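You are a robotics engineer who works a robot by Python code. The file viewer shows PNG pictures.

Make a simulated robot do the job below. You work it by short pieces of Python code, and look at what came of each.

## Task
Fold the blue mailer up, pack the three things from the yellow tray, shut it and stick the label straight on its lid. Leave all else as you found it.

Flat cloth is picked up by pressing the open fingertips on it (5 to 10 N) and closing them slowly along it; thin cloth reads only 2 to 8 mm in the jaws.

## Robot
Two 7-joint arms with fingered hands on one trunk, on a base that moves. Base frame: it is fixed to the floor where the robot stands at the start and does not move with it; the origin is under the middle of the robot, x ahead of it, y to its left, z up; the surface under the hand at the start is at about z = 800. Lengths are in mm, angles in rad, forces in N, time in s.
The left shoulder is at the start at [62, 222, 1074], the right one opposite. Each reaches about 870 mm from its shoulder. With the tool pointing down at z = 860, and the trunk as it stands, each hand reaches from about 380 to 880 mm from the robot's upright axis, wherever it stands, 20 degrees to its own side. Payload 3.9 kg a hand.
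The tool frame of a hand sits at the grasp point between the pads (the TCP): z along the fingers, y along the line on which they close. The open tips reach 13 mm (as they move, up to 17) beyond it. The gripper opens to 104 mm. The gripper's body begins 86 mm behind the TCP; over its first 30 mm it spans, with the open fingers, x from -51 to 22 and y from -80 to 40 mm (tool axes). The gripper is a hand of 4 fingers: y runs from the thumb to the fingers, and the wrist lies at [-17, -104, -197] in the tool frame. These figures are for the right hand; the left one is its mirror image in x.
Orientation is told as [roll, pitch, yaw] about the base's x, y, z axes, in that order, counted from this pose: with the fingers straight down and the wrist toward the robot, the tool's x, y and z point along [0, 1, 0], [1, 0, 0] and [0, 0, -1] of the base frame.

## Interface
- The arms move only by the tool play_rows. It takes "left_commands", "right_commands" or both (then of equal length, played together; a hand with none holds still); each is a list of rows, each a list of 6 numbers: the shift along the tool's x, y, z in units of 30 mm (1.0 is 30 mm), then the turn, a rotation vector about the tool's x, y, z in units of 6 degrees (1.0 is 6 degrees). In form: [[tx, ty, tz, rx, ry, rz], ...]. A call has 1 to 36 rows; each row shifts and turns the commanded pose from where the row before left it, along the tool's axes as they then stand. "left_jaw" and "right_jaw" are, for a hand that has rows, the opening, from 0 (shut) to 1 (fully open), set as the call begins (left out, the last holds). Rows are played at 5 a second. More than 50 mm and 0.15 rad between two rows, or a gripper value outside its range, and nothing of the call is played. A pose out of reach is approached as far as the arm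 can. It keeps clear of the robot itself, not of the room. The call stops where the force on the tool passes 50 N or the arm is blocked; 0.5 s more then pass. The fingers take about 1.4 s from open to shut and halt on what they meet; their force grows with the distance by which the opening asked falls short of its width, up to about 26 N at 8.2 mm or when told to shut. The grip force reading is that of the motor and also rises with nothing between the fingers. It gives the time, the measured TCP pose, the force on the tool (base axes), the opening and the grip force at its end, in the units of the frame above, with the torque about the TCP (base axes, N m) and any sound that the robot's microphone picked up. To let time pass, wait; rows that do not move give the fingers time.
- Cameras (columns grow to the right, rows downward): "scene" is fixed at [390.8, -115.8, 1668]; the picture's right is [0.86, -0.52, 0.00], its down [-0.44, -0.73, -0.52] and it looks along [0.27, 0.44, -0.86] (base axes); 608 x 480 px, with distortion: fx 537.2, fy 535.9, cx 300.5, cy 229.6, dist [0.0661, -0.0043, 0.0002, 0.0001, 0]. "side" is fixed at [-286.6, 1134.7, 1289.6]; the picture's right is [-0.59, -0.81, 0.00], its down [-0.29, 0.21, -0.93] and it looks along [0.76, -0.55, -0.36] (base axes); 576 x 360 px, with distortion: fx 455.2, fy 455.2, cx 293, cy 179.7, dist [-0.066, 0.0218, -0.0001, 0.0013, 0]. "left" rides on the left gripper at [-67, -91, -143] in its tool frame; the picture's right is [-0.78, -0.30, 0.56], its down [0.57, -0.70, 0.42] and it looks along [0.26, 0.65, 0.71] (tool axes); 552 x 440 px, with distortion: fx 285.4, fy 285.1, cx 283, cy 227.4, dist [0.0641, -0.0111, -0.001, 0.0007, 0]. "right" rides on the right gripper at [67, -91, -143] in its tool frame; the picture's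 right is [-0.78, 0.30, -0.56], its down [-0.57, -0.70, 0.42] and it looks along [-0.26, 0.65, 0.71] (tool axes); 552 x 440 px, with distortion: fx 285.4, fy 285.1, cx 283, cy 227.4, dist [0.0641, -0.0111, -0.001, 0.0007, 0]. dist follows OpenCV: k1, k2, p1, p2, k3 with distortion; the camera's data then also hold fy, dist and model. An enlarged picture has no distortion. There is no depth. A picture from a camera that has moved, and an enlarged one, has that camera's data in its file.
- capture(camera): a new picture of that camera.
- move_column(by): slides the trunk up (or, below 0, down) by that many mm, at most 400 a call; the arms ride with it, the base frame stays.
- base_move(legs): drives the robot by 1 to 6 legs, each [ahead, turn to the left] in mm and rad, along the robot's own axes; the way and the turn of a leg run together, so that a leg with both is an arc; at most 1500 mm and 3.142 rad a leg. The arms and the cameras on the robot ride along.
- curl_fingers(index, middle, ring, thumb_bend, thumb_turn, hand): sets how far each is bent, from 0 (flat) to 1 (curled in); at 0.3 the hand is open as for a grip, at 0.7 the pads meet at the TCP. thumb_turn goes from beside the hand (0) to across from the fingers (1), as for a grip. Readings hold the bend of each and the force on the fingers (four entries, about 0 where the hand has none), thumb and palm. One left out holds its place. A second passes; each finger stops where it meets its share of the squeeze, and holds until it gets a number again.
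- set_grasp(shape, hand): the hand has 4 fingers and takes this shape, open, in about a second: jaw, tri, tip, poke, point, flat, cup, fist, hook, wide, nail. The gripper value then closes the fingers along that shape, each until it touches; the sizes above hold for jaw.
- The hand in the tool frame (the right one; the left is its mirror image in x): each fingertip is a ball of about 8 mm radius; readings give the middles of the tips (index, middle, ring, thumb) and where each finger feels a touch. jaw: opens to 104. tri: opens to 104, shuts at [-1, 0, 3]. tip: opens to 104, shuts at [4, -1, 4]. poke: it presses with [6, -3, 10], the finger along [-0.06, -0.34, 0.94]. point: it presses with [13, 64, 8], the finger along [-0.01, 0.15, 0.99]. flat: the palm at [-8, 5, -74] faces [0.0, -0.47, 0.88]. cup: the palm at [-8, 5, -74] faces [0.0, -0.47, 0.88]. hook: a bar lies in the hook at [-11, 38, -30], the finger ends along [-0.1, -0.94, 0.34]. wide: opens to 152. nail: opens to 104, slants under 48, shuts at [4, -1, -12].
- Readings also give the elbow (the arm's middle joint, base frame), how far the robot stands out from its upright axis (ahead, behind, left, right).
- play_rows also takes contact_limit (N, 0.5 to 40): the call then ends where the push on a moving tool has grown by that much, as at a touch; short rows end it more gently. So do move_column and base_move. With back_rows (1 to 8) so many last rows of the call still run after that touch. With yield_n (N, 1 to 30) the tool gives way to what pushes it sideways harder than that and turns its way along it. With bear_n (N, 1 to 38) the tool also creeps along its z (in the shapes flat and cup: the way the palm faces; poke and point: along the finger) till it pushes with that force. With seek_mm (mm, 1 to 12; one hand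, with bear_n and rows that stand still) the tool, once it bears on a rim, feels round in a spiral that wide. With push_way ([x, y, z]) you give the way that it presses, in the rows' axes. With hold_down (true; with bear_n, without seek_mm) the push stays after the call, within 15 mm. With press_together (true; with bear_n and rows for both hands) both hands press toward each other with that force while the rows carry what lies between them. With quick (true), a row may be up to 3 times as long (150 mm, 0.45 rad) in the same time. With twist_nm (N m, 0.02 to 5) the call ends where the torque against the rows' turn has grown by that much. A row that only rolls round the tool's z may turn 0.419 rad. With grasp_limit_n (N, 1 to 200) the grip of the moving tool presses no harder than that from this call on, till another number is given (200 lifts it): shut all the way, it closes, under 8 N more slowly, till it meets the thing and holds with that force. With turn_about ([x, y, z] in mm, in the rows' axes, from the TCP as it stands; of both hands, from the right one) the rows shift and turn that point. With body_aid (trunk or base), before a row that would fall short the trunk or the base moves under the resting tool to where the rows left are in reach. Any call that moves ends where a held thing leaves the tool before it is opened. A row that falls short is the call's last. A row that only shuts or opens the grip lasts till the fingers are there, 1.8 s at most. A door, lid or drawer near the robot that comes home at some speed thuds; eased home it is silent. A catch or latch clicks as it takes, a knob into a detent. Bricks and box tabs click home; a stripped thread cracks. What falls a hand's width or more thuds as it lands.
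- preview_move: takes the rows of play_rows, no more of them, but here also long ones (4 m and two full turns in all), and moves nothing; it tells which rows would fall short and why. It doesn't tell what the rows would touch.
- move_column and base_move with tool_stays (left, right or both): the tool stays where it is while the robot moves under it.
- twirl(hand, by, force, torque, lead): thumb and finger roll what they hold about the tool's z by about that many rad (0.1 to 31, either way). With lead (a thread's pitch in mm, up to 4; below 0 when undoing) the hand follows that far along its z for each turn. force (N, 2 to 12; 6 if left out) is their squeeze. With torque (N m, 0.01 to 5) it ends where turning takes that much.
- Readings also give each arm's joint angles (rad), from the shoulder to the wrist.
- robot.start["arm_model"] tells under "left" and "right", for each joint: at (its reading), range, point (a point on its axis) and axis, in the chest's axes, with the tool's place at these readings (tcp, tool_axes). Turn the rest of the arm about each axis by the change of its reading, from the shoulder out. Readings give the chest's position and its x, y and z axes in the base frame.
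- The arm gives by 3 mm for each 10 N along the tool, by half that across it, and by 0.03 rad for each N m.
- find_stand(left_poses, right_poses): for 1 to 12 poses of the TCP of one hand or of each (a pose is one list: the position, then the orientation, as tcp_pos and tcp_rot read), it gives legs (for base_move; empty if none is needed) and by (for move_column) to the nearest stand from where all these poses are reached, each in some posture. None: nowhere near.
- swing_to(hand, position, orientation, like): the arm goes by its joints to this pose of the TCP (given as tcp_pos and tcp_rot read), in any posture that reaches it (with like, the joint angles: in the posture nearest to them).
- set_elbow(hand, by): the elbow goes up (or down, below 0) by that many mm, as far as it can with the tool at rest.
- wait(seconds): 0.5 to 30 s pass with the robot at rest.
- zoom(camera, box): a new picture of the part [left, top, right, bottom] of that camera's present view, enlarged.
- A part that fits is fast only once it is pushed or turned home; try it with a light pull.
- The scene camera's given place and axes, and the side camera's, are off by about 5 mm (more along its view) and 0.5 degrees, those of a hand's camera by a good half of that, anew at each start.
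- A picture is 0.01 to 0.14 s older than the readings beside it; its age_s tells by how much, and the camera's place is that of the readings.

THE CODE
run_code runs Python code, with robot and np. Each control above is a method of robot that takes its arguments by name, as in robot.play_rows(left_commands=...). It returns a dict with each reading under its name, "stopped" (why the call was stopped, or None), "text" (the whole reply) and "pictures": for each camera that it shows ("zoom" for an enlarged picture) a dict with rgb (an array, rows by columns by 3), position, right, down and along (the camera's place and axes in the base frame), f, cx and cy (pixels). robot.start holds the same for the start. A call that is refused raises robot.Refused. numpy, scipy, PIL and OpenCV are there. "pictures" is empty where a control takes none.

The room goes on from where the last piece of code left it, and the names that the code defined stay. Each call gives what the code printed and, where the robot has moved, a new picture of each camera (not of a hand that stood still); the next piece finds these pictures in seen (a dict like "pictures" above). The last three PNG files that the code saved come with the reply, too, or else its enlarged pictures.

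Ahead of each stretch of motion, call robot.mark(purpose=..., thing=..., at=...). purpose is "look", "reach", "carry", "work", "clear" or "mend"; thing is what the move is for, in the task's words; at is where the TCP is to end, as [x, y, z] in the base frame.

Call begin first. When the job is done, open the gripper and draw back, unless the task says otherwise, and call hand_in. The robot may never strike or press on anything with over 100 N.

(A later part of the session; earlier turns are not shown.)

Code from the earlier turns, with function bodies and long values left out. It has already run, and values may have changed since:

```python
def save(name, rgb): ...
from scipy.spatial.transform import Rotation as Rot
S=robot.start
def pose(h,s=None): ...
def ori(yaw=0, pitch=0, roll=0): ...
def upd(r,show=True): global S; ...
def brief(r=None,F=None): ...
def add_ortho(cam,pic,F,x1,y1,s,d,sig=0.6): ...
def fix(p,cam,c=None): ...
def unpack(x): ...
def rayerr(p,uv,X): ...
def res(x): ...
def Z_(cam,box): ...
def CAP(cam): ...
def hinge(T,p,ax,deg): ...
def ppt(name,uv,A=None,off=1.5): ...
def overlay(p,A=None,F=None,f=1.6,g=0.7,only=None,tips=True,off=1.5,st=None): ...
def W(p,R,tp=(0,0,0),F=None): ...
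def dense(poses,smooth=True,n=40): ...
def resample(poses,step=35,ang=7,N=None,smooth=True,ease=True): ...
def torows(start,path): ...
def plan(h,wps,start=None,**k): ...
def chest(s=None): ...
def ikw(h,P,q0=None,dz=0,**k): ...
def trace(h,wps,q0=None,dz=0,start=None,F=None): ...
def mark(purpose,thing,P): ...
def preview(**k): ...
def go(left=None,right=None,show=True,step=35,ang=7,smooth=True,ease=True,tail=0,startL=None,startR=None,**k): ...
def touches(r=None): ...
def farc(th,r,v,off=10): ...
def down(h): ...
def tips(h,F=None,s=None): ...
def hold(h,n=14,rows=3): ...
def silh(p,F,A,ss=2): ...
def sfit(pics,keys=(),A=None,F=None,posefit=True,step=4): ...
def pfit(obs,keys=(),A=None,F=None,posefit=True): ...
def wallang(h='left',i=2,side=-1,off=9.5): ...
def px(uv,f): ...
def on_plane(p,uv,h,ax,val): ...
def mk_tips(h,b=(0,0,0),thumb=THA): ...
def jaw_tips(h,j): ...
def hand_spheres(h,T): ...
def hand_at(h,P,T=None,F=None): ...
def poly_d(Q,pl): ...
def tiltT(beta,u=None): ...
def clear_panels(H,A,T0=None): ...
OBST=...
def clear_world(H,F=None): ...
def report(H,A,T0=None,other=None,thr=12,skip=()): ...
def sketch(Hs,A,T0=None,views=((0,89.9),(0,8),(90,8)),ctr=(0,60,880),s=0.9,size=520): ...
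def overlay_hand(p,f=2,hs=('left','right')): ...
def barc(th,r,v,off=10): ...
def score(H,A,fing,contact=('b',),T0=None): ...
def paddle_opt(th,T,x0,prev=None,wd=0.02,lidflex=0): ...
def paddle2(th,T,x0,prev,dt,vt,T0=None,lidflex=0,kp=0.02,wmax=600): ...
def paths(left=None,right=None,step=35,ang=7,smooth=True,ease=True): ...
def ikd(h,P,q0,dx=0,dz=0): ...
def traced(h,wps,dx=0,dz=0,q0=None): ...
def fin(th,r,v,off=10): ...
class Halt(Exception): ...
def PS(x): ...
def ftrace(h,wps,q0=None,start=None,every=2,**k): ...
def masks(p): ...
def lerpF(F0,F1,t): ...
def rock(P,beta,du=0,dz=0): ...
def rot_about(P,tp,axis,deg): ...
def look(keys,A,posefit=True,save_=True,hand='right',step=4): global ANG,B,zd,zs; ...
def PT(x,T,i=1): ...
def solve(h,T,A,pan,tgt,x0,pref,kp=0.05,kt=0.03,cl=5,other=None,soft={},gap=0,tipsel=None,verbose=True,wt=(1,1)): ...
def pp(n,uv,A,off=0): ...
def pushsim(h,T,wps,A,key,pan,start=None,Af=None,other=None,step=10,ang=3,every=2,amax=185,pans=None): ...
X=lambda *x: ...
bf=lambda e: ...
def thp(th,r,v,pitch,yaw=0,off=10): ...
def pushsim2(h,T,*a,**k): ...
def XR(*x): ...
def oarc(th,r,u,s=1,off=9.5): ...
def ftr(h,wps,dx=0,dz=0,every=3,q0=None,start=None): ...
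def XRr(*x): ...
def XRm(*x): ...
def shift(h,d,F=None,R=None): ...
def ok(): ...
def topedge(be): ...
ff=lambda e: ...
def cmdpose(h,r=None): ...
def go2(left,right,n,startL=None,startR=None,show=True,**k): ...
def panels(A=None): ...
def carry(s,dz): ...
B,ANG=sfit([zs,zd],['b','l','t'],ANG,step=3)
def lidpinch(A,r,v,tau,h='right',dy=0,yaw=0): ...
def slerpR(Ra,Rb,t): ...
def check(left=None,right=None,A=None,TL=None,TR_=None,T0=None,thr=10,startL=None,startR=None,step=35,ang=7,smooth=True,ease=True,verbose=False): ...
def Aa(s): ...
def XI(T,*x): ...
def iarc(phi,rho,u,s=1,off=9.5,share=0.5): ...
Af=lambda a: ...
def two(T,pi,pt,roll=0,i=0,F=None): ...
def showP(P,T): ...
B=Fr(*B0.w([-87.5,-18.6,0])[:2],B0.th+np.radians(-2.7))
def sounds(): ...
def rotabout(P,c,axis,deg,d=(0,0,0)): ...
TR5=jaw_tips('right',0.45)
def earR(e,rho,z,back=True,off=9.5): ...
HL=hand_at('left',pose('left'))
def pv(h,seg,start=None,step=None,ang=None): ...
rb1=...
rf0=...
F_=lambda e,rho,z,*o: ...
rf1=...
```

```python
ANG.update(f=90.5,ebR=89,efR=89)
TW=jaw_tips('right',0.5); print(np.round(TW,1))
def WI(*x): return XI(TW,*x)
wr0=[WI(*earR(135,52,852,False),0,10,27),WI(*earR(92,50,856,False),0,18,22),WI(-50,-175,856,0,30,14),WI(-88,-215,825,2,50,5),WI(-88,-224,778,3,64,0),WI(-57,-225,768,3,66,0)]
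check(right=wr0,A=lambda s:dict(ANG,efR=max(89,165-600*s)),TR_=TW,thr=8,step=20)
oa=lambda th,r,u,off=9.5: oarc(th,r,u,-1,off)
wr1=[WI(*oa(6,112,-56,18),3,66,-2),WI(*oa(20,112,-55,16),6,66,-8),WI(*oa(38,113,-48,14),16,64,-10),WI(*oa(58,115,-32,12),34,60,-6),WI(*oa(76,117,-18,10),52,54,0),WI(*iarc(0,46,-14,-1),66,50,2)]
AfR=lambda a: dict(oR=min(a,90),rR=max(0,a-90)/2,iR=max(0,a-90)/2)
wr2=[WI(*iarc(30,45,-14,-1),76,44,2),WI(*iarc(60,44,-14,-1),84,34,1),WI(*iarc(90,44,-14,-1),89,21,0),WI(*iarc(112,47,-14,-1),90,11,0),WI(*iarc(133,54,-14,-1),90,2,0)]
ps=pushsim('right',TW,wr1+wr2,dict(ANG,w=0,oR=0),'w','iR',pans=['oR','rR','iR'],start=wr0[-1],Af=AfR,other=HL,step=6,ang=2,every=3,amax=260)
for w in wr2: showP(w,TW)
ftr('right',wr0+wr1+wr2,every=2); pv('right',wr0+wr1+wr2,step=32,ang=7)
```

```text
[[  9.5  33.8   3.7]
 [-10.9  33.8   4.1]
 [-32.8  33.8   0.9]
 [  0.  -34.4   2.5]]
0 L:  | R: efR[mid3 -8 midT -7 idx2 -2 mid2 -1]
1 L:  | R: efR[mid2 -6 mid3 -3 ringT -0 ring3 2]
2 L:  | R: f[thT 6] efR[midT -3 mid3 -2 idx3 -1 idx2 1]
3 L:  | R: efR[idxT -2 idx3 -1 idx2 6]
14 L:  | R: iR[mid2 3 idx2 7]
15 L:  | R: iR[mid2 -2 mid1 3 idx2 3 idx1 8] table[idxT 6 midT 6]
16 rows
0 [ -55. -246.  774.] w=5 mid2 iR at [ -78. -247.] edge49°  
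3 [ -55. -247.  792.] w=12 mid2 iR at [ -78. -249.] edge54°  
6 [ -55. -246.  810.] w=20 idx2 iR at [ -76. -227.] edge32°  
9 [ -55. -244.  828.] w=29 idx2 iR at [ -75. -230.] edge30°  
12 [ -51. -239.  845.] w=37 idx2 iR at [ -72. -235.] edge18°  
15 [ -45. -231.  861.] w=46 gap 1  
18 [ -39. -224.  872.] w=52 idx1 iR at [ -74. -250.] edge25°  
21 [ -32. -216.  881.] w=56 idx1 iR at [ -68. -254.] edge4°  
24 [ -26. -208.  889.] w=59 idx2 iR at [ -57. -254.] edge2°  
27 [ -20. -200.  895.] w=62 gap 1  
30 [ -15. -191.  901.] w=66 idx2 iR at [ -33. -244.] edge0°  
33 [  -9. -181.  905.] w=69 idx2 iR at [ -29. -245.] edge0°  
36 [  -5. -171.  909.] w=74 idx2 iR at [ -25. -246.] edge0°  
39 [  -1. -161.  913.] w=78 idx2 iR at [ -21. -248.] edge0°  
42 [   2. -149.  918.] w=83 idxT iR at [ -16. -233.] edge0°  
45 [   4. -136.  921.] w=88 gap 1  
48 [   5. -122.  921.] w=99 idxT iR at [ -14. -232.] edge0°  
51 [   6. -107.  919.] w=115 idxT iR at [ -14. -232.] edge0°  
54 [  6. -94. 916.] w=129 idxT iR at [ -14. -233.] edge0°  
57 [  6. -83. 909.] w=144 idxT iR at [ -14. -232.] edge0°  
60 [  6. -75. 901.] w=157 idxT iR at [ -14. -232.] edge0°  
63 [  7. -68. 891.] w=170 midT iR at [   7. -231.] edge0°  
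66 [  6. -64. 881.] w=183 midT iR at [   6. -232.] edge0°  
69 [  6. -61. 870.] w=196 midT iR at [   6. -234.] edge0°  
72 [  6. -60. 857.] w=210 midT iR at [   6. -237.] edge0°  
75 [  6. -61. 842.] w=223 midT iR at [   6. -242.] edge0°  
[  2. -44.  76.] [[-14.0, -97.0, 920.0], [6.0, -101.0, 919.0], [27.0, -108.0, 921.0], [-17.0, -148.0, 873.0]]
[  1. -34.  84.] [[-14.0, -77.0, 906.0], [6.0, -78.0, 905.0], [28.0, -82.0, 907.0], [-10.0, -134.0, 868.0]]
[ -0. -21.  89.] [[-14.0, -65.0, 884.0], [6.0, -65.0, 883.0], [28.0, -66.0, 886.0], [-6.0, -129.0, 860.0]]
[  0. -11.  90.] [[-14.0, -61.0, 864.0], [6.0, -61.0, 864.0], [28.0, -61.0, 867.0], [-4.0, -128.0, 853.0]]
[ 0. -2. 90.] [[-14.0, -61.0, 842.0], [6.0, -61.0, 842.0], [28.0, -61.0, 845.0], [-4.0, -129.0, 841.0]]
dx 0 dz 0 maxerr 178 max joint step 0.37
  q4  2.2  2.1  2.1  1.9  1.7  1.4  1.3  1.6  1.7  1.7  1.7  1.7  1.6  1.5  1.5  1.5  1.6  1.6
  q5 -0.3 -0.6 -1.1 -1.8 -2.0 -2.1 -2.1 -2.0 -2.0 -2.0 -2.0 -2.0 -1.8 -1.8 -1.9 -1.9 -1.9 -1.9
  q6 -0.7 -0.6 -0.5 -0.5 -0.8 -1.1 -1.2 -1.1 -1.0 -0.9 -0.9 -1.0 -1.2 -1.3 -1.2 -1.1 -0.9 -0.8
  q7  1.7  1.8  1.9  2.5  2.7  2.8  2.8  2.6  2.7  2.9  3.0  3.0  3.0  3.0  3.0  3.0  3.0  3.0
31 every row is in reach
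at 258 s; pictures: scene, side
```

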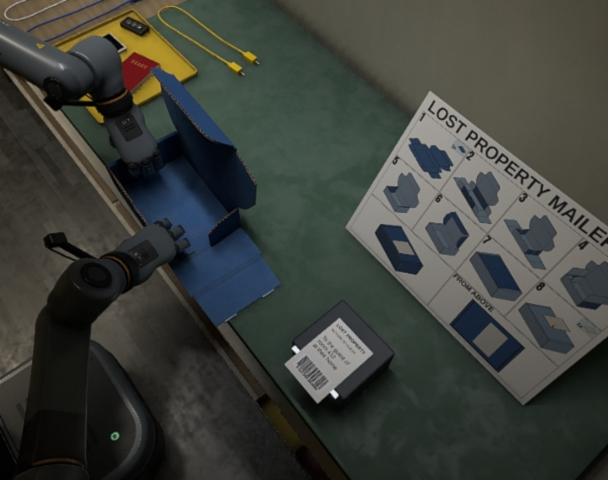

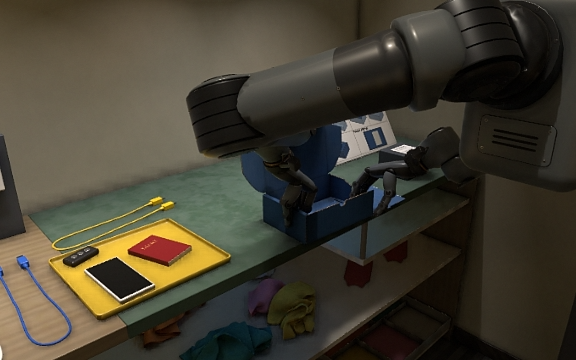

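```python
TW=jaw_tips('right',1.0)
def WI(*x): return PT(np.array(x,float),TW,0)
def WRg(*x): return PT(np.array(x,float),TW,2)
wr0=[W(B.l(XI(TR5,*earR(135,52,852,False),6,10,27)[0]),ori(6,10,27)),WI(-12,-122,862,16,14,22),WI(-45,-175,868,30,24,12),WRg(-86,-228,830,40,45,3),WRg(-84,-232,784,42,64,0),WRg(-55,-230,776,42,68,-2)]
check(right=wr0,A=lambda s:dict(ANG,efR=max(89,165-800*s)),TR_=lambda s:jaw_tips('right',min(1,0.45+3.5*s)),thr=8,step=20)
wr1=[WRg(*oa(6,117,-54,12),42,68,-5),WRg(*oa(19,120,-52,11),42,66,-17),WI(*oa(31,106,-62,12),42,64,-22),WI(*oa(50,113,-36,12),46,60,-14),WI(*oa(72,117,-20,10),56,54,-4),WI(*iarc(0,46,-14,-1),68,48,2)]
wr2=[WI(*iarc(30,45,-14,-1),77,42,2),WI(*iarc(60,44,-14,-1),84,33,1),WI(*iarc(90,44,-14,-1),89,22,0),WI(*iarc(104,45,-14,-1),90,15,0)]
ps=pushsim('right',TW,wr1+wr2,dict(ANG,w=0,oR=0),'w','iR',pans=['oR','rR','iR'],start=wr0[-1],Af=AfR,other=HL,step=6,ang=2,every=3,amax=260)
ftr('right',wr0+wr1+wr2,every=2); pv('right',wr0+wr1+wr2,step=32,ang=7)
```

```text
0 L:  | R: efR[mid3 -10 midT -6 mid2 -4 idx2 3]
1 L:  | R: efR[ringT -8 ring3 -6 ring2 -2 mid2 6] ebR[ring3 0 ring2 1 ringT 1 mid2 6]
2 L:  | R: efR[mid3 -3 midT -3 mid2 6] ebR[mid3 -5 midT -2 mid2 1 ringT 7]
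3 L:  | R: efR[midT 1 idxT 2 idx3 3 mid3 4] ebR[midT 3 mid3 4]
4 L:  | R: efR[idxT -0 idx3 4]
18 L:  | R: iR[mid2 7 ring2 8] table[ringT 5]
19 rows
0 [ -67. -210.  780.] w=0 ring2 iR at [ -72. -245.] edge19°  table[ringT 5]
3 [ -66. -210.  798.] w=10 mid2 iR at [ -77. -218.] edge38°  table[ringT 4]
6 [ -63. -209.  812.] w=18 mid2 iR at [ -75. -218.] edge28°  
9 [ -60. -208.  824.] w=25 mid2 iR at [ -72. -218.] edge15°  
12 [ -57. -218.  836.] w=29 gap 1  
15 [ -53. -231.  848.] w=31 mid2 iR at [ -73. -250.] edge23°  
18 [ -43. -228.  862.] w=39 idx2 iR at [ -68. -231.] edge0°  
21 [ -31. -221.  874.] w=45 idx2 iR at [ -57. -235.] edge0°  
24 [ -20. -211.  885.] w=51 idx2 iR at [ -47. -238.] edge0°  
27 [ -12. -200.  895.] w=58 idxT iR at [ -28. -228.] edge0°  
30 [  -6. -187.  903.] w=65 gap 1  
33 [  -1. -174.  909.] w=71 idxT iR at [ -20. -230.] edge0°  
36 [   3. -160.  915.] w=78 idxT iR at [ -18. -231.] edge0°  
39 [   6. -147.  919.] w=83 idxT iR at [ -16. -233.] edge0°  
42 [   8. -132.  921.] w=90 idxT iR at [ -14. -234.] edge0°  
45 [   9. -116.  920.] w=105 idxT iR at [ -14. -232.] edge0°  
48 [   9. -101.  918.] w=121 idxT iR at [ -14. -233.] edge0°  
51 [ 10. -87. 912.] w=137 idxT iR at [ -14. -232.] edge0°  
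54 [ 10. -77. 903.] w=153 midT iR at [  10. -230.] edge0°  
57 [ 10. -69. 892.] w=170 midT iR at [  10. -231.] edge0°  
60 [ 10. -64. 881.] w=183 midT iR at [  10. -232.] edge0°  
63 [ 10. -62. 871.] w=195 midT iR at [  10. -233.] edge0°  
dx 0 dz 0 maxerr 0 max joint step 0.19
  q4  2.1  2.1  2.1  2.0  1.8  1.6  1.2  1.1  1.3  1.5  1.6  1.6  1.6  1.5  1.5  1.4  1.4
  q5 -0.2 -0.2 -0.4 -0.6 -0.6 -0.5 -0.4 -0.3 -0.3 -0.4 -0.4 -0.4 -0.4 -0.4 -0.5 -0.7 -0.8
  q6 -0.6 -0.3 -0.1  0.2  0.5  0.9  1.2  1.2  1.0  0.9  0.8  0.7  0.8  0.9  0.9  0.9  0.9
  q7  1.6  1.6  1.5  1.3  0.9  0.7  0.5  0.4  0.3  0.3  0.5  0.8  0.9  1.1  1.2  1.3  1.5
30 every row is in reach
at 258 s; pictures: scene, side
```

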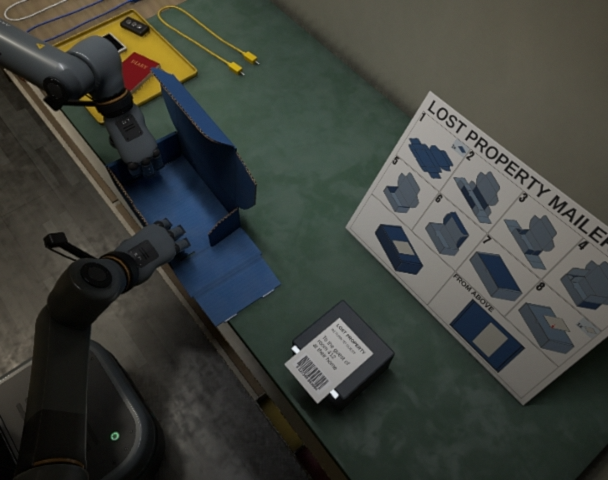

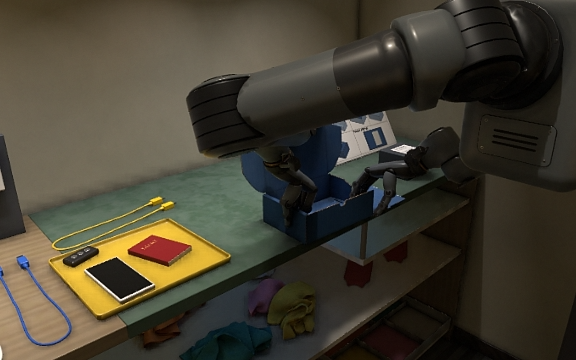

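```python
def orb(yaw,pitch,bank): return Rot.from_euler('z',yaw,degrees=True).as_matrix()@Rot.from_euler('x',bank,degrees=True).as_matrix()@ori(0,pitch,0)
def KB(T,i,u,v,z,*o): return W((u,v,z),orb(*o),T[i])
wr0=[WI(-30,-80,858,6,10,27),WI(-27,-124,866,16,14,22),WI(-48,-178,868,30,24,12),KB(TW,2,-88,-228,830,40,45,-2),KB(TW,2,-86,-232,785,42,64,-8),KB(TW,2,-55,-230,777,42,68,-12)]
check(right=wr0,A=lambda s:dict(ANG,efR=max(89,165-600*s)),TR_=lambda s:jaw_tips('right',min(1,0.45+3.0*s)),thr=8,step=20)
wr1=[KB(TW,2,*oa(6,117,-54,12),42,68,-14),KB(TW,2,*oa(19,120,-52,11),43,66,-22),KB(TW,0,*oa(31,104,-62,12),45,64,-25),KB(TW,0,*oa(50,113,-36,12),50,60,-16),KB(TW,0,*oa(72,117,-20,10),58,54,-4),WI(*iarc(0,46,-14,-1),68,48,2)]
ps=pushsim('right',TW,wr1+wr2,dict(ANG,w=0,oR=0),'w','iR',pans=['oR','rR','iR'],start=wr0[-1],Af=AfR,other=HL,step=6,ang=2,every=3,amax=260)
ftr('right',wr0+wr1+wr2,every=2); pv('right',wr0+wr1+wr2,step=32,ang=7)
```

```text
0 L:  | R: efR[midT -8 idx2 -6 mid3 -4 idx3 -3]
1 L:  | R: efR[midT -9 mid3 -8 mid2 -4 idx2 3]
2 L:  | R: efR[midT -3 mid3 -2 idx3 1 mid2 3]
3 L:  | R: efR[idxT -8 idx3 -3 idx2 7]
4 L:  | R: efR[idxT 7]
18 L:  | R: iR[ring2 7] table[ringT 5]
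19 rows
0 [ -68. -211.  777.] w=0 ring2 iR at [ -73. -244.] edge23°  table[ringT 5]
3 [ -66. -212.  794.] w=8 ring2 iR at [ -67. -240.] edge0°  table[ringT 4]
6 [ -65. -212.  810.] w=17 gap 1  
9 [ -62. -214.  826.] w=24 mid2 iR at [ -75. -225.] edge29°  
12 [ -55. -220.  840.] w=29 mid2 iR at [ -68. -235.] edge0°  
15 [ -47. -223.  854.] w=34 gap 1  
18 [ -34. -221.  868.] w=40 gap 1  
21 [ -23. -213.  881.] w=46 mid2 iR at [ -34. -254.] edge0°  table[thT -2 th3 2]
24 [ -14. -203.  892.] w=54 gap 1  table[thT -6 th3 -3]
27 [  -7. -189.  902.] w=62 idxT iR at [ -27. -228.] edge0°  table[thT -6 th3 -1]
30 [  -1. -173.  910.] w=71 idxT iR at [ -21. -230.] edge0°  table[thT 4]
33 [   4. -156.  916.] w=79 idxT iR at [ -18. -231.] edge0°  
36 [   7. -138.  920.] w=87 idxT iR at [ -15. -234.] edge0°  
39 [   9. -122.  921.] w=99 idxT iR at [ -14. -233.] edge0°  
42 [   9. -106.  919.] w=116 idxT iR at [ -14. -233.] edge0°  
45 [  9. -92. 914.] w=132 idxT iR at [ -14. -233.] edge0°  
48 [  9. -80. 906.] w=148 idxT iR at [ -14. -232.] edge0°  
51 [ 10. -71. 896.] w=164 midT iR at [  10. -230.] edge0°  
54 [ 10. -65. 884.] w=179 midT iR at [  10. -232.] edge0°  
57 [ 10. -62. 874.] w=192 midT iR at [  10. -233.] edge0°  
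58 [ 10. -62. 871.] w=195 midT iR at [  10. -233.] edge0°  
dx 0 dz 0 maxerr 0 max joint step 0.20
  q4  2.2  2.1  2.0  2.0  1.8  1.6  1.2  0.9  1.2  1.3  1.5  1.5  1.5  1.4  1.4  1.4
  q5 -0.3 -0.3 -0.5 -0.6 -0.6 -0.6 -0.5 -0.4 -0.5 -0.5 -0.5 -0.5 -0.6 -0.6 -0.8 -0.9
  q6 -0.6 -0.3  0.0  0.3  0.6  0.9  1.2  1.4  1.2  1.1  1.0  0.9  0.9  1.0  1.0  1.0
  q7  1.7  1.6  1.6  1.3  0.9  0.6  0.4  0.3  0.3  0.4  0.7  0.9  1.1  1.3  1.4  1.5
28 every row is in reach
at 258 s; pictures: scene, side
```

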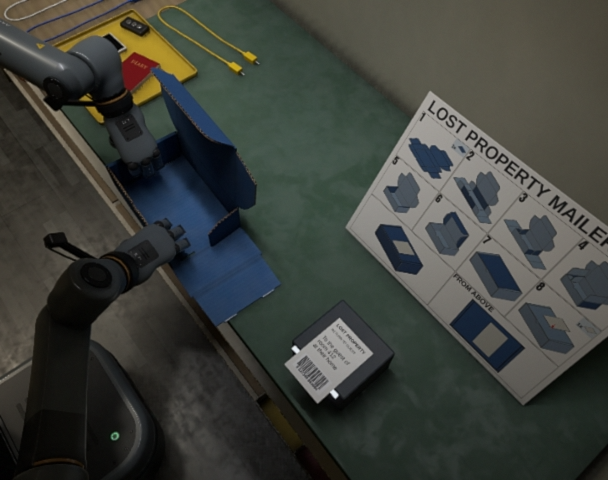

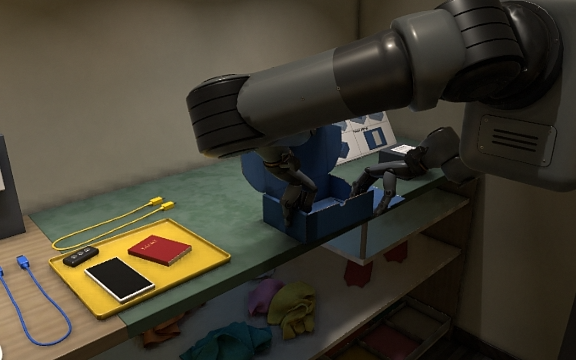

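```python
wr1=[KB(TW,2,*oa(6,117,-54,12),42,68,-14),KB(TW,2,*oa(19,120,-53,11),41,65,-21),KB(TW,0,*oa(32,106,-65,12),38,60,-22),KB(TW,0,*oa(51,114,-48,12),38,54,-10),KB(TW,0,*oa(72,117,-30,10),50,48,2),WI(*iarc(0,46,-19,-1),65,44,4)]
wr2=[WI(*iarc(30,45,-16,-1),76,40,2),WI(*iarc(60,44,-15,-1),84,32,1),WI(*iarc(90,44,-15,-1),89,22,0),WI(*iarc(104,45,-15,-1),90,15,0)]
ps=pushsim('right',TW,wr1+wr2,dict(ANG,w=0,oR=0),'w','iR',pans=['oR','rR','iR'],start=wr0[-1],Af=AfR,other=HL,step=6,ang=2,every=3,amax=260)
print([ (round(float(min(d.min() for n,d in clear_world(hand_at('right',P,TW)).items() if n==k)))) for k in OBST for P in ps[8::6]])
print(list(OBST)); pv('right',wr0+wr1+wr2,step=32,ang=7)
```

```text
0 [ -67. -211.  777.] w=0 ring2 iR at [ -73. -244.] edge22°  table[ringT 5]
3 [ -66. -212.  794.] w=8 ring2 iR at [ -67. -240.] edge0°  table[ringT 4]
6 [ -65. -211.  810.] w=17 gap 1  
9 [ -62. -214.  826.] w=24 gap 1  
12 [ -57. -221.  841.] w=30 mid2 iR at [ -70. -236.] edge5°  
15 [ -51. -226.  856.] w=35 mid2 iR at [ -69. -251.] edge6°  
18 [ -43. -223.  871.] w=41 gap 1  
21 [ -36. -215.  883.] w=49 idx2 iR at [ -63. -239.] edge0°  
24 [ -29. -204.  893.] w=56 gap 1  
27 [ -21. -190.  901.] w=63 idxT iR at [ -39. -229.] edge0°  
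30 [ -14. -177.  907.] w=70 idxT iR at [ -32. -230.] edge0°  
33 [  -8. -163.  912.] w=77 idxT iR at [ -28. -231.] edge0°  
36 [  -3. -150.  917.] w=83 idxT iR at [ -24. -233.] edge0°  
39 [   2. -136.  920.] w=88 idxT iR at [ -20. -234.] edge0°  
42 [   5. -120.  920.] w=102 idxT iR at [ -18. -232.] edge0°  
45 [   7. -104.  919.] w=118 idxT iR at [ -16. -233.] edge0°  
48 [  8. -89. 913.] w=134 idxT iR at [ -15. -233.] edge0°  
51 [  8. -78. 904.] w=151 midT iR at [   8. -230.] edge0°  
54 [  9. -69. 892.] w=169 midT iR at [   9. -231.] edge0°  
57 [  9. -64. 881.] w=184 midT iR at [   9. -232.] edge0°  
60 [  9. -62. 871.] w=195 midT iR at [   9. -233.] edge0°  
[21, 35, 37, 33, 29, 29, 34, 34, 31, 461, 473, 466, 448, 426, 406, 380, 353, 334, 542, 545, 532, 511, 486, 460, 427, 398, 379, 140, 124, 124, 127, 113, 86, 69, 73, 100]
['table', 'tray', 'plugs', 'labelbox']
29 every row is in reach
at 258 s; pictures: scene, side
```

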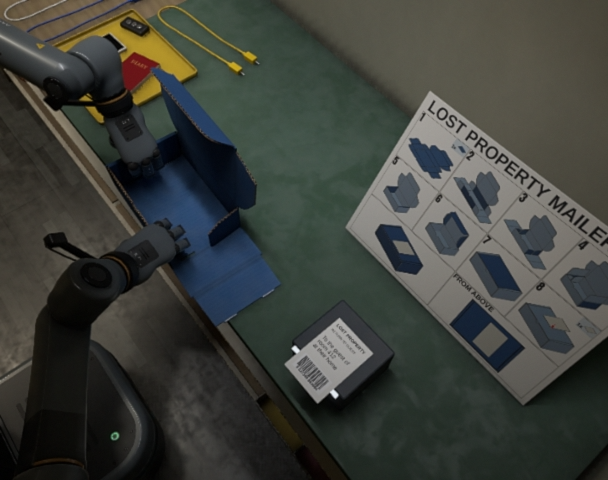

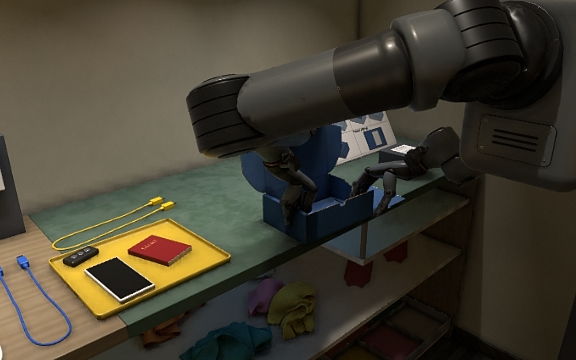

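```python
mark('reach','blue mailer right side wall',wr0[-2])
go(right=wr0[:-1],step=22,ang=6,right_jaw=1.0); ok()
print(tips('right'),S['right_joint angles'],sounds())
look(['f','efR','ebR'],dict(ANG,efR=89))
```

```text
t 261.8 stopped: None
  L box [-26.9 102.  833. ] rpy [  0.3  11.4 -88.6] F [-0.1 -0.7 23.1] w 3.6 ff [19.2, 7.7, 1.0, 0.0, 27.5, 0.0]
  R box [-123.  -230.5  727.3] rpy [-17.7 -62.5  57.9] F [-0.1  0.1 -0.1] w 97.0 ff [0.0, 0.0, 0.1, 0.0, 0.1, 0.0]
[[-115.  -197.1  776.7]
 [ -98.2 -213.2  780.1]
 [ -84.7 -232.1  785.5]
 [-136.9 -253.3  673.6]] [-0.361, 0.305, -0.166, 1.098, -0.494, 1.258, 0.398] []
pose in B0 [-81.2 -11.8] -4.17 deg {'f': np.float64(93.8), 'efR': np.float64(90.3), 'ebR': np.float64(87.7)} cost 550 -> 544
at 265 s; pictures: scene, right, side, a.png, b.png, c.png
```

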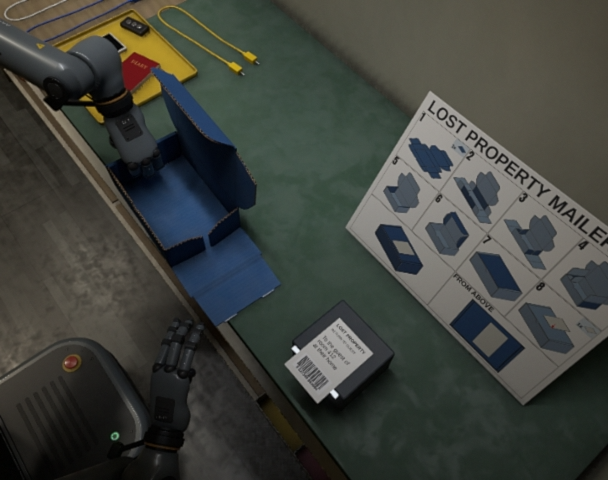

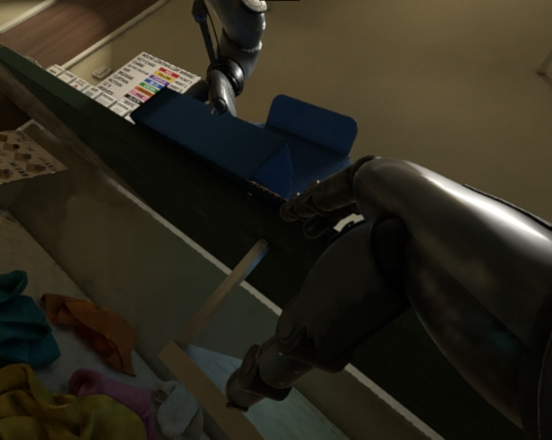

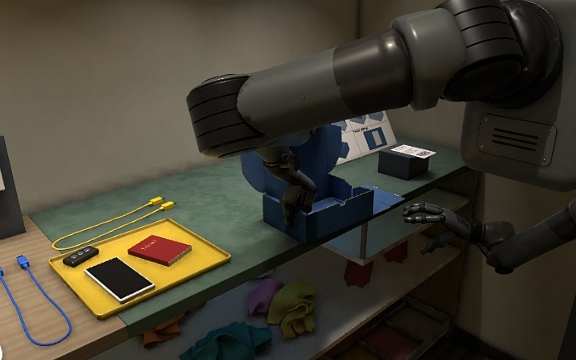

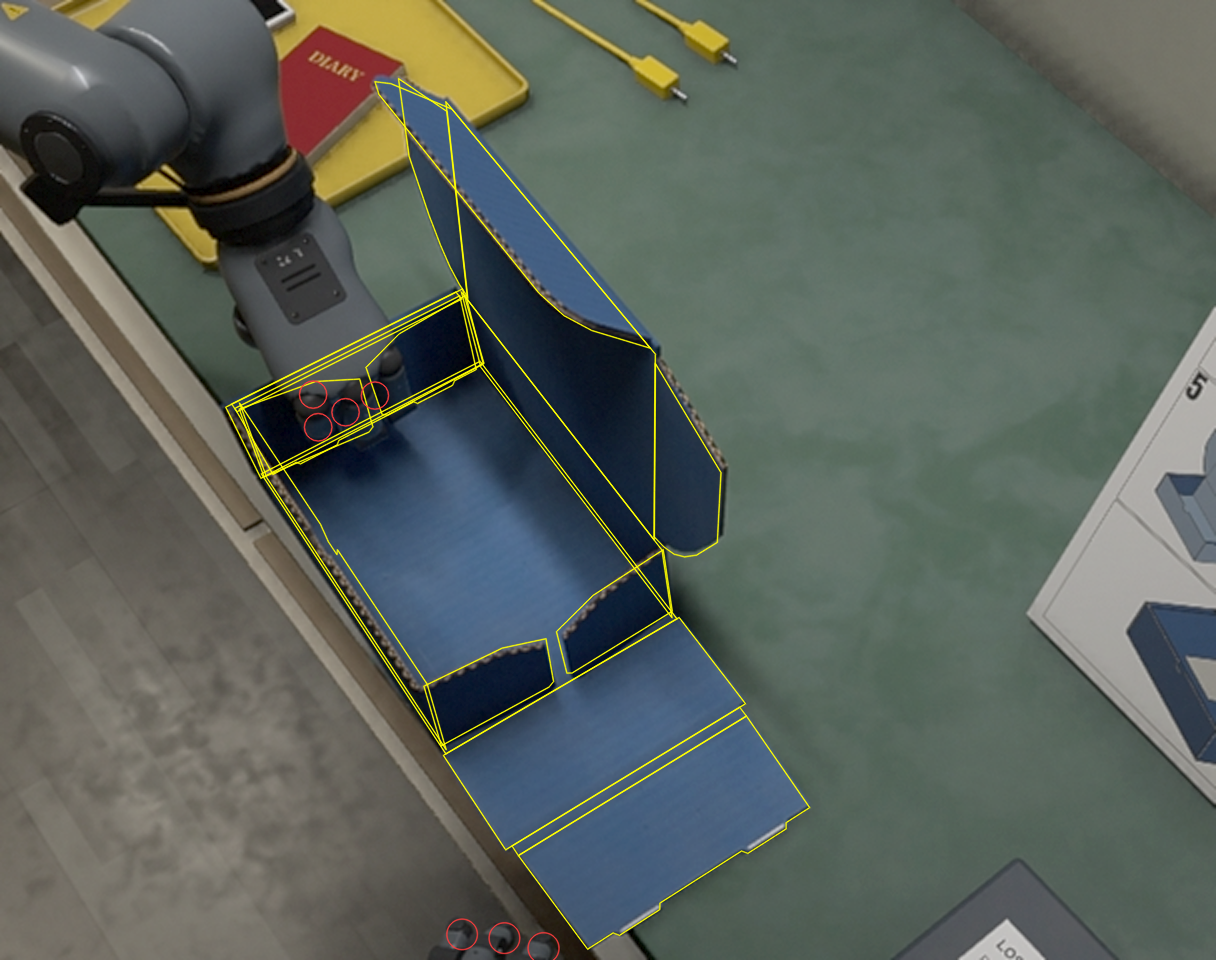

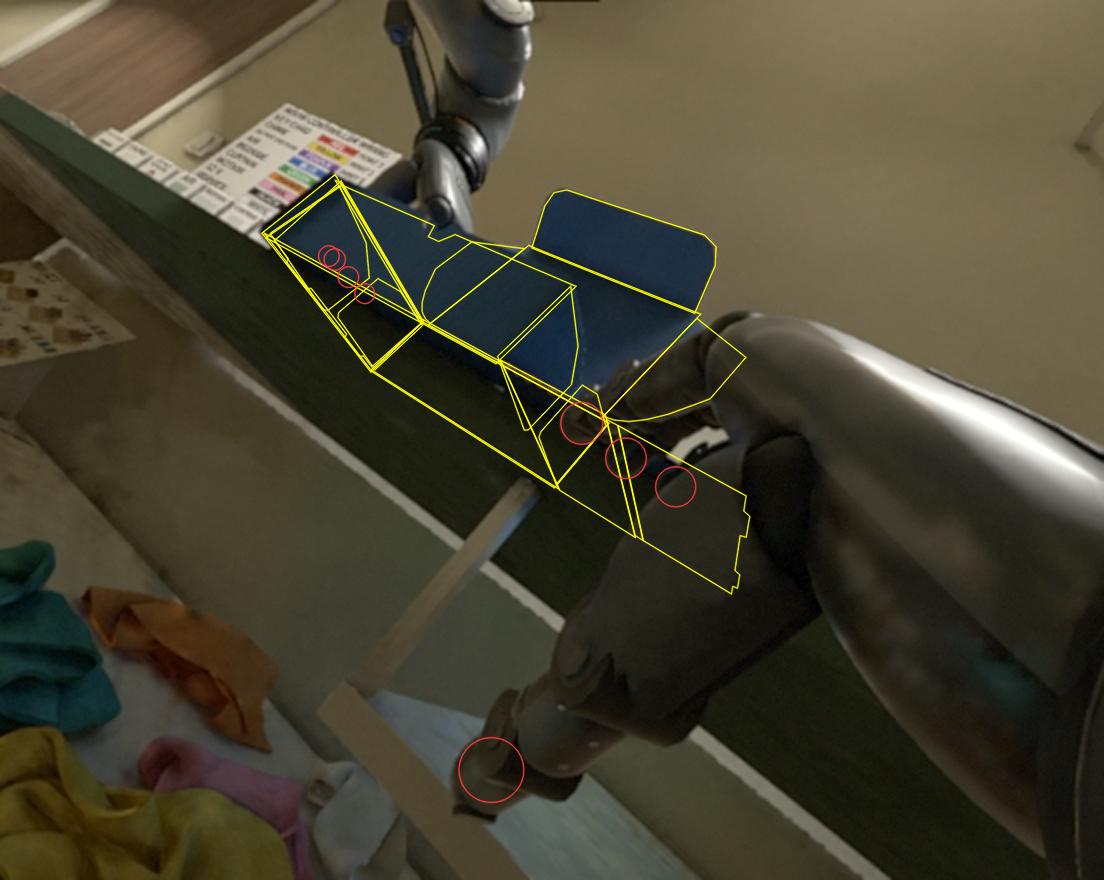

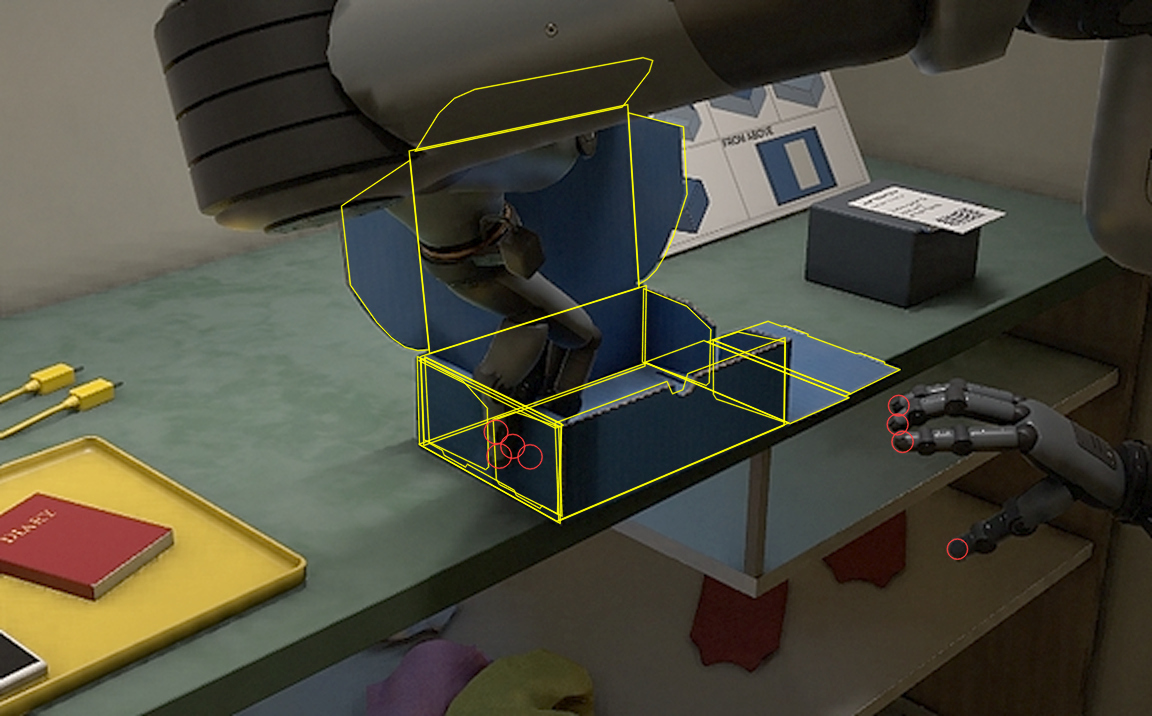

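```python
ANG.update(f=91)
wr1=[KB(TW,2,-57,-230,778,42,68,-12),KB(TW,2,*oa(6,117,-56,12),42,68,-14),KB(TW,2,*oa(19,120,-54,11),41,65,-21),KB(TW,0,*oa(32,106,-65,12),38,60,-22),KB(TW,0,*oa(51,114,-48,12),38,54,-10),KB(TW,0,*oa(72,117,-30,10),50,48,2),WI(*iarc(0,46,-19,-1),65,44,4)]
mark('work','blue mailer right side wall',wr1[-1])
go(right=wr1,step=13,ang=4); ok()
print(tips('right'),S['right_joint angles'],sounds())
look(['f','oR','rR','l'],dict(ANG,f=91,oR=84,rR=5,iR=4))
```

```text
t 270.1 stopped: None
  L box [-24.4 102.6 832.4] rpy [  0.4  11.5 -87.9] F [ 1.5  2.7 23.9] w 3.6 ff [24.2, 2.6, 0.0, 0.0, 28.5, 0.0]
  R box [ -26.7 -168.3  883.1] rpy [  4.  -44.2  65.5] F [-2.6 -1.4 -0.7] w 94.5 ff [3.5, 2.2, 0.0, 0.0, 0.1, 0.0]
[[ -20.1 -123.7  923. ]
 [   2.3 -130.9  921.4]
 [  23.7 -141.4  923. ]
 [ -44.4 -206.6  840.5]] [-0.051, 0.859, -0.422, 1.564, -0.658, 0.867, 1.271] []
pose in B0 [-55.2  -2. ] 8.99 deg {'f': np.float64(85.1), 'oR': np.float64(99.3), 'rR': np.float64(-36.6), 'l': np.float64(-4.7)} cost 7816 -> 642
at 273 s; pictures: scene, right, side, a.png, b.png, c.png
```

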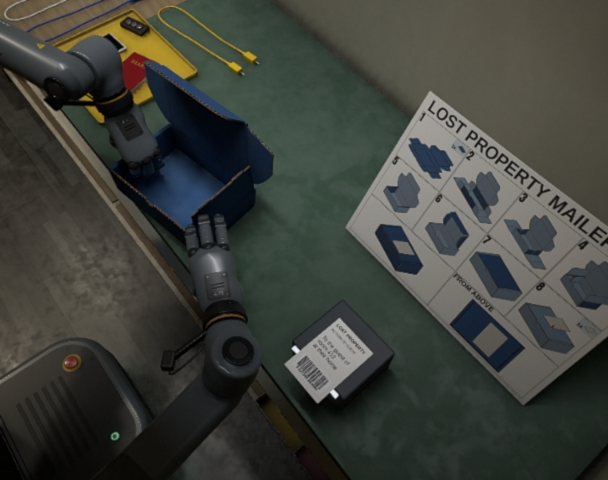

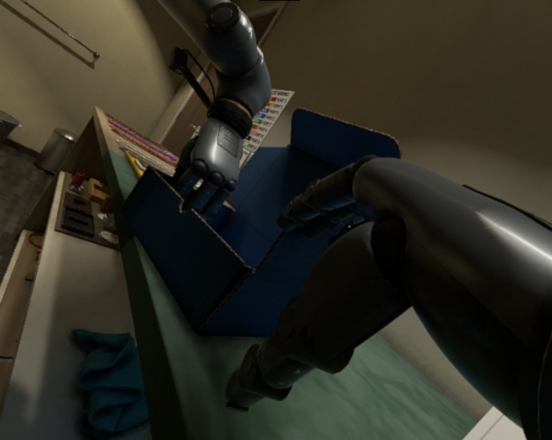

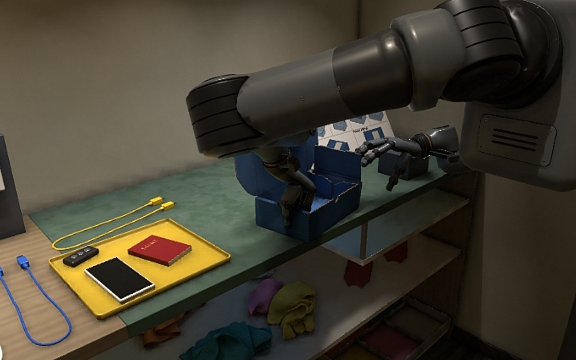

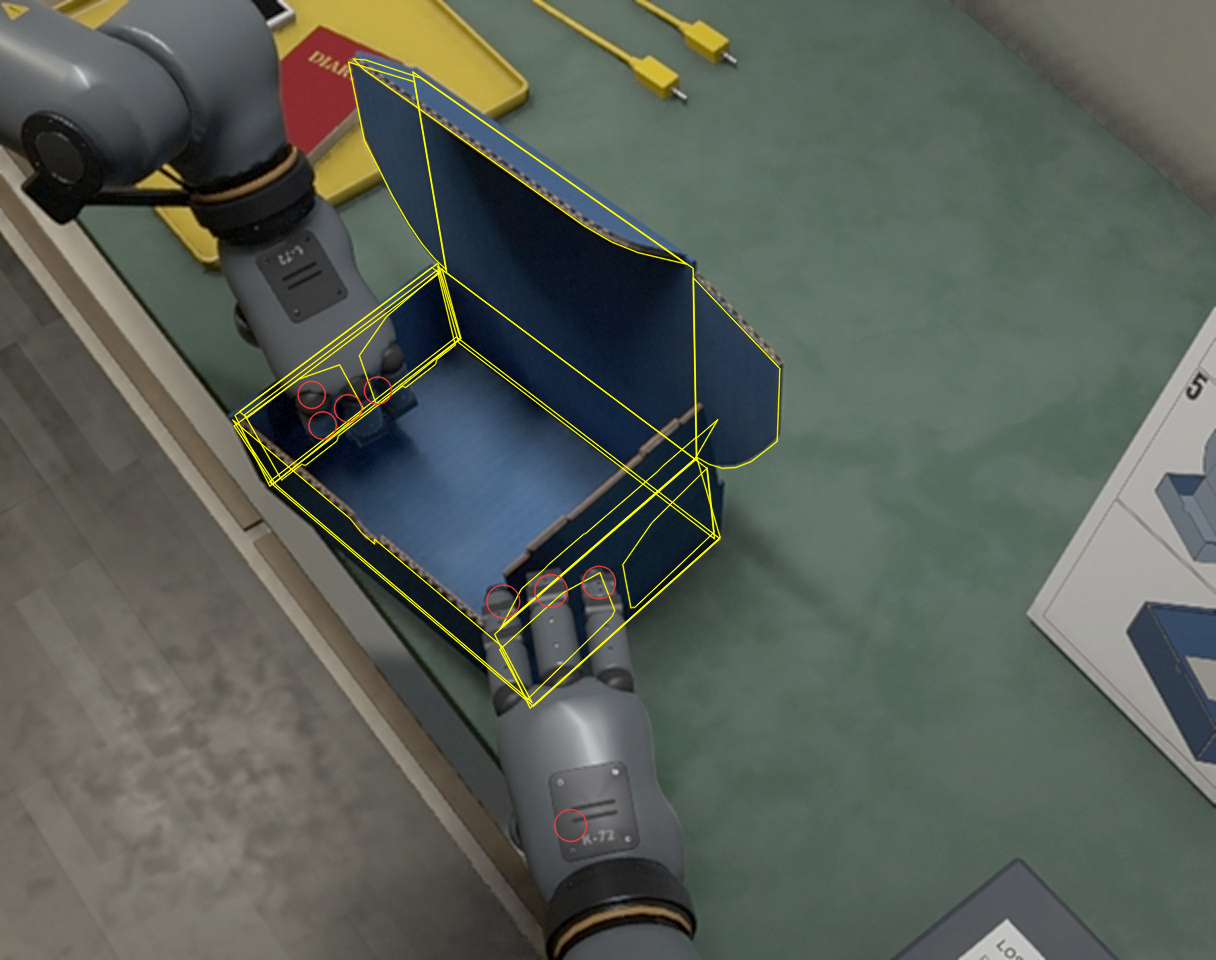

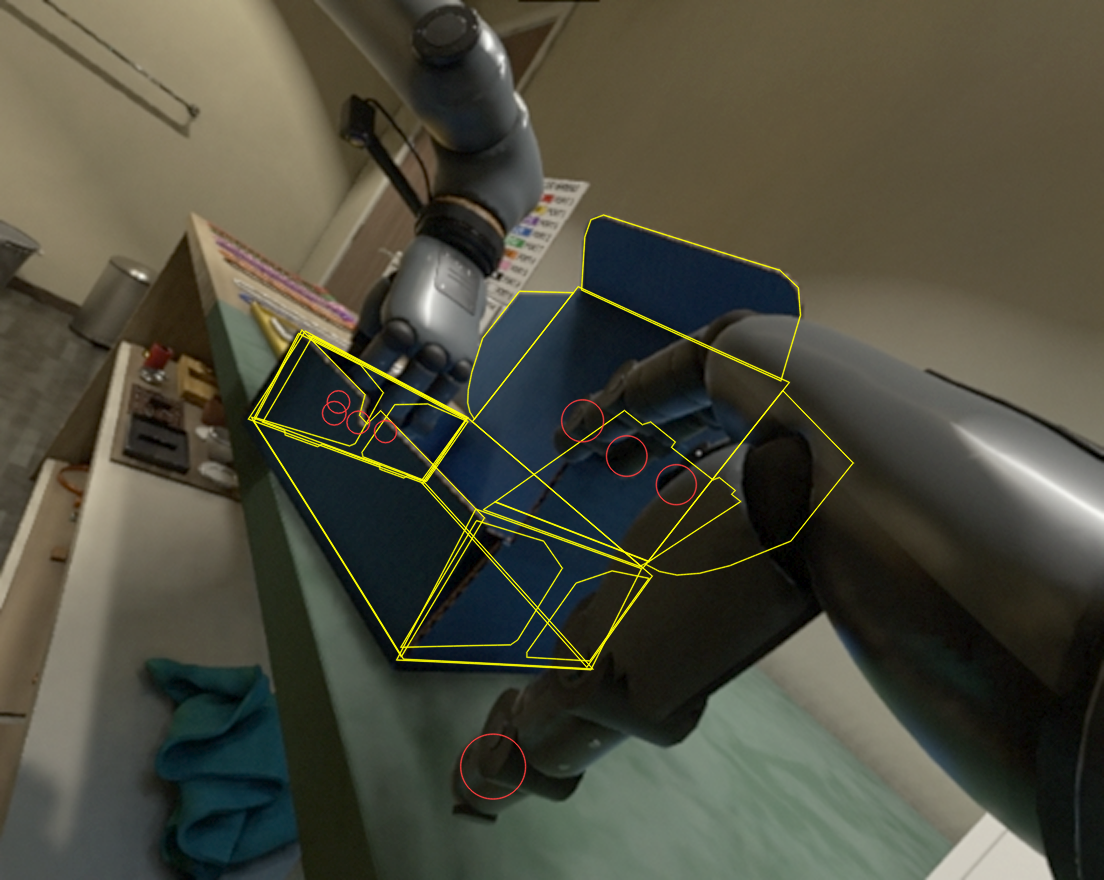

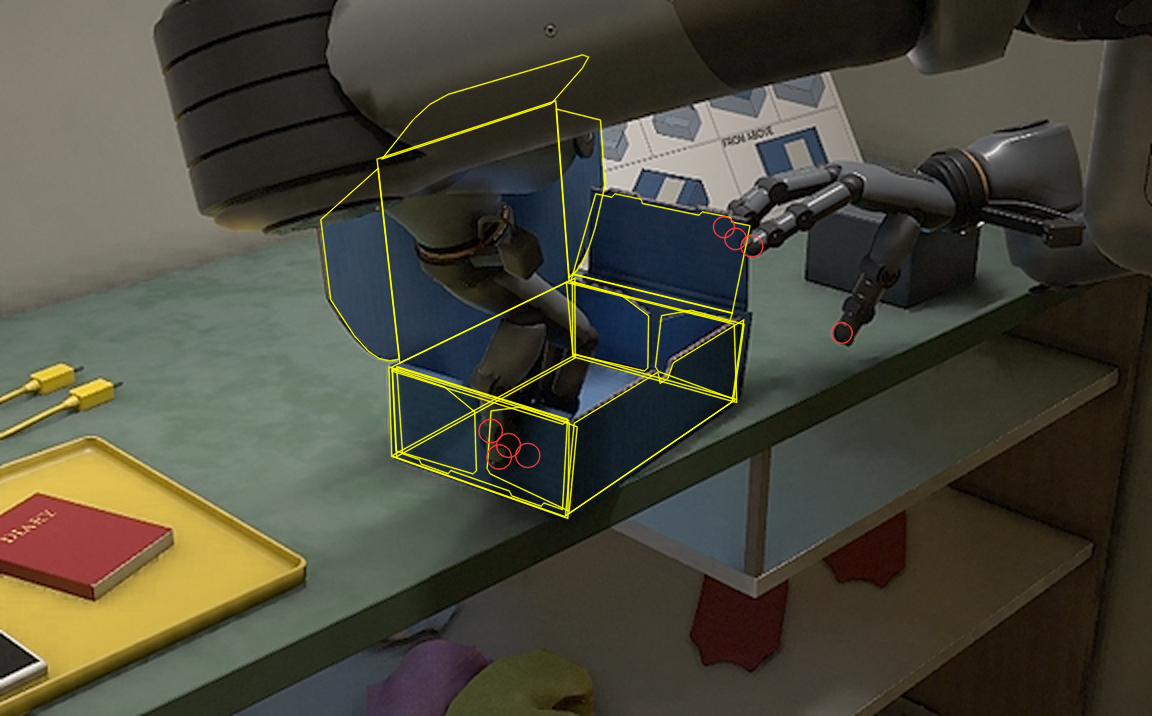

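```python
look(['oR','rR','l','b'],dict(ANG,f=90,b=88.5,oR=78,rR=3,iR=2),step=2)
print(tips('right'),tips('left')); brief()
p,R=pose('right'); print([np.round(B.l(p+R@np.array(t)),1) if t is not None and not isinstance(t,str) else t for t in S.get('right_touch',[])]); print([l for l in S['text'].split('\n') if 'touch' in l])
print(report(hand_at('right',pose('right')),ANG,thr=8))
save('b.png',overlay(Z_('right',[220,170,380,300]),f=2,g=0.5))
```

```text
pose in B0 [-56.1  -2.7] 8.98 deg {'oR': np.float64(86.9), 'rR': np.float64(0.4), 'l': np.float64(-4.0), 'b': np.float64(88.0)} cost 863 -> 585
[[ -74.  -121.   923. ]
 [ -53.8 -133.1  921.4]
 [ -35.4 -148.1  923. ]
 [-116.5 -196.1  840.5]] [[-33.6 101.3 830.2]
 [-16.   98.9 831.5]
 [  3.   93.5 834.5]
 [-24.6 120.4 834.1]]
t 270.1 stopped: None
  L box [-26.6 100.4 832.4] rpy [   0.4   11.5 -101.1] F [ 2.1  2.3 23.9] w 3.6 ff [24.2, 2.6, 0.0, 0.0, 28.5, 0.0]
  R box [ -90.6 -162.9  883.1] rpy [  4.  -44.2  52.3] F [-2.9 -0.8 -0.7] w 94.5 ff [3.5, 2.2, 0.0, 0.0, 0.1, 0.0]
[array([ -66.9, -120.1,  922.7]), array([ -52.7, -123.7,  917.4]), None, None]
['left_touch: [[-8.1, -2.8, 2.4], [9.7, -6.6, 1.9], -, [0.4, -15.0, 0.7]]', 'right_touch: [[7.0, 62.3, 5.8], [-6.9, 62.8, 12.7], -, -]']
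iR[idxT -3 idx3 -0 midT 6 idx2 6]
at 278 s; pictures: a.png, c.png, b.png
```

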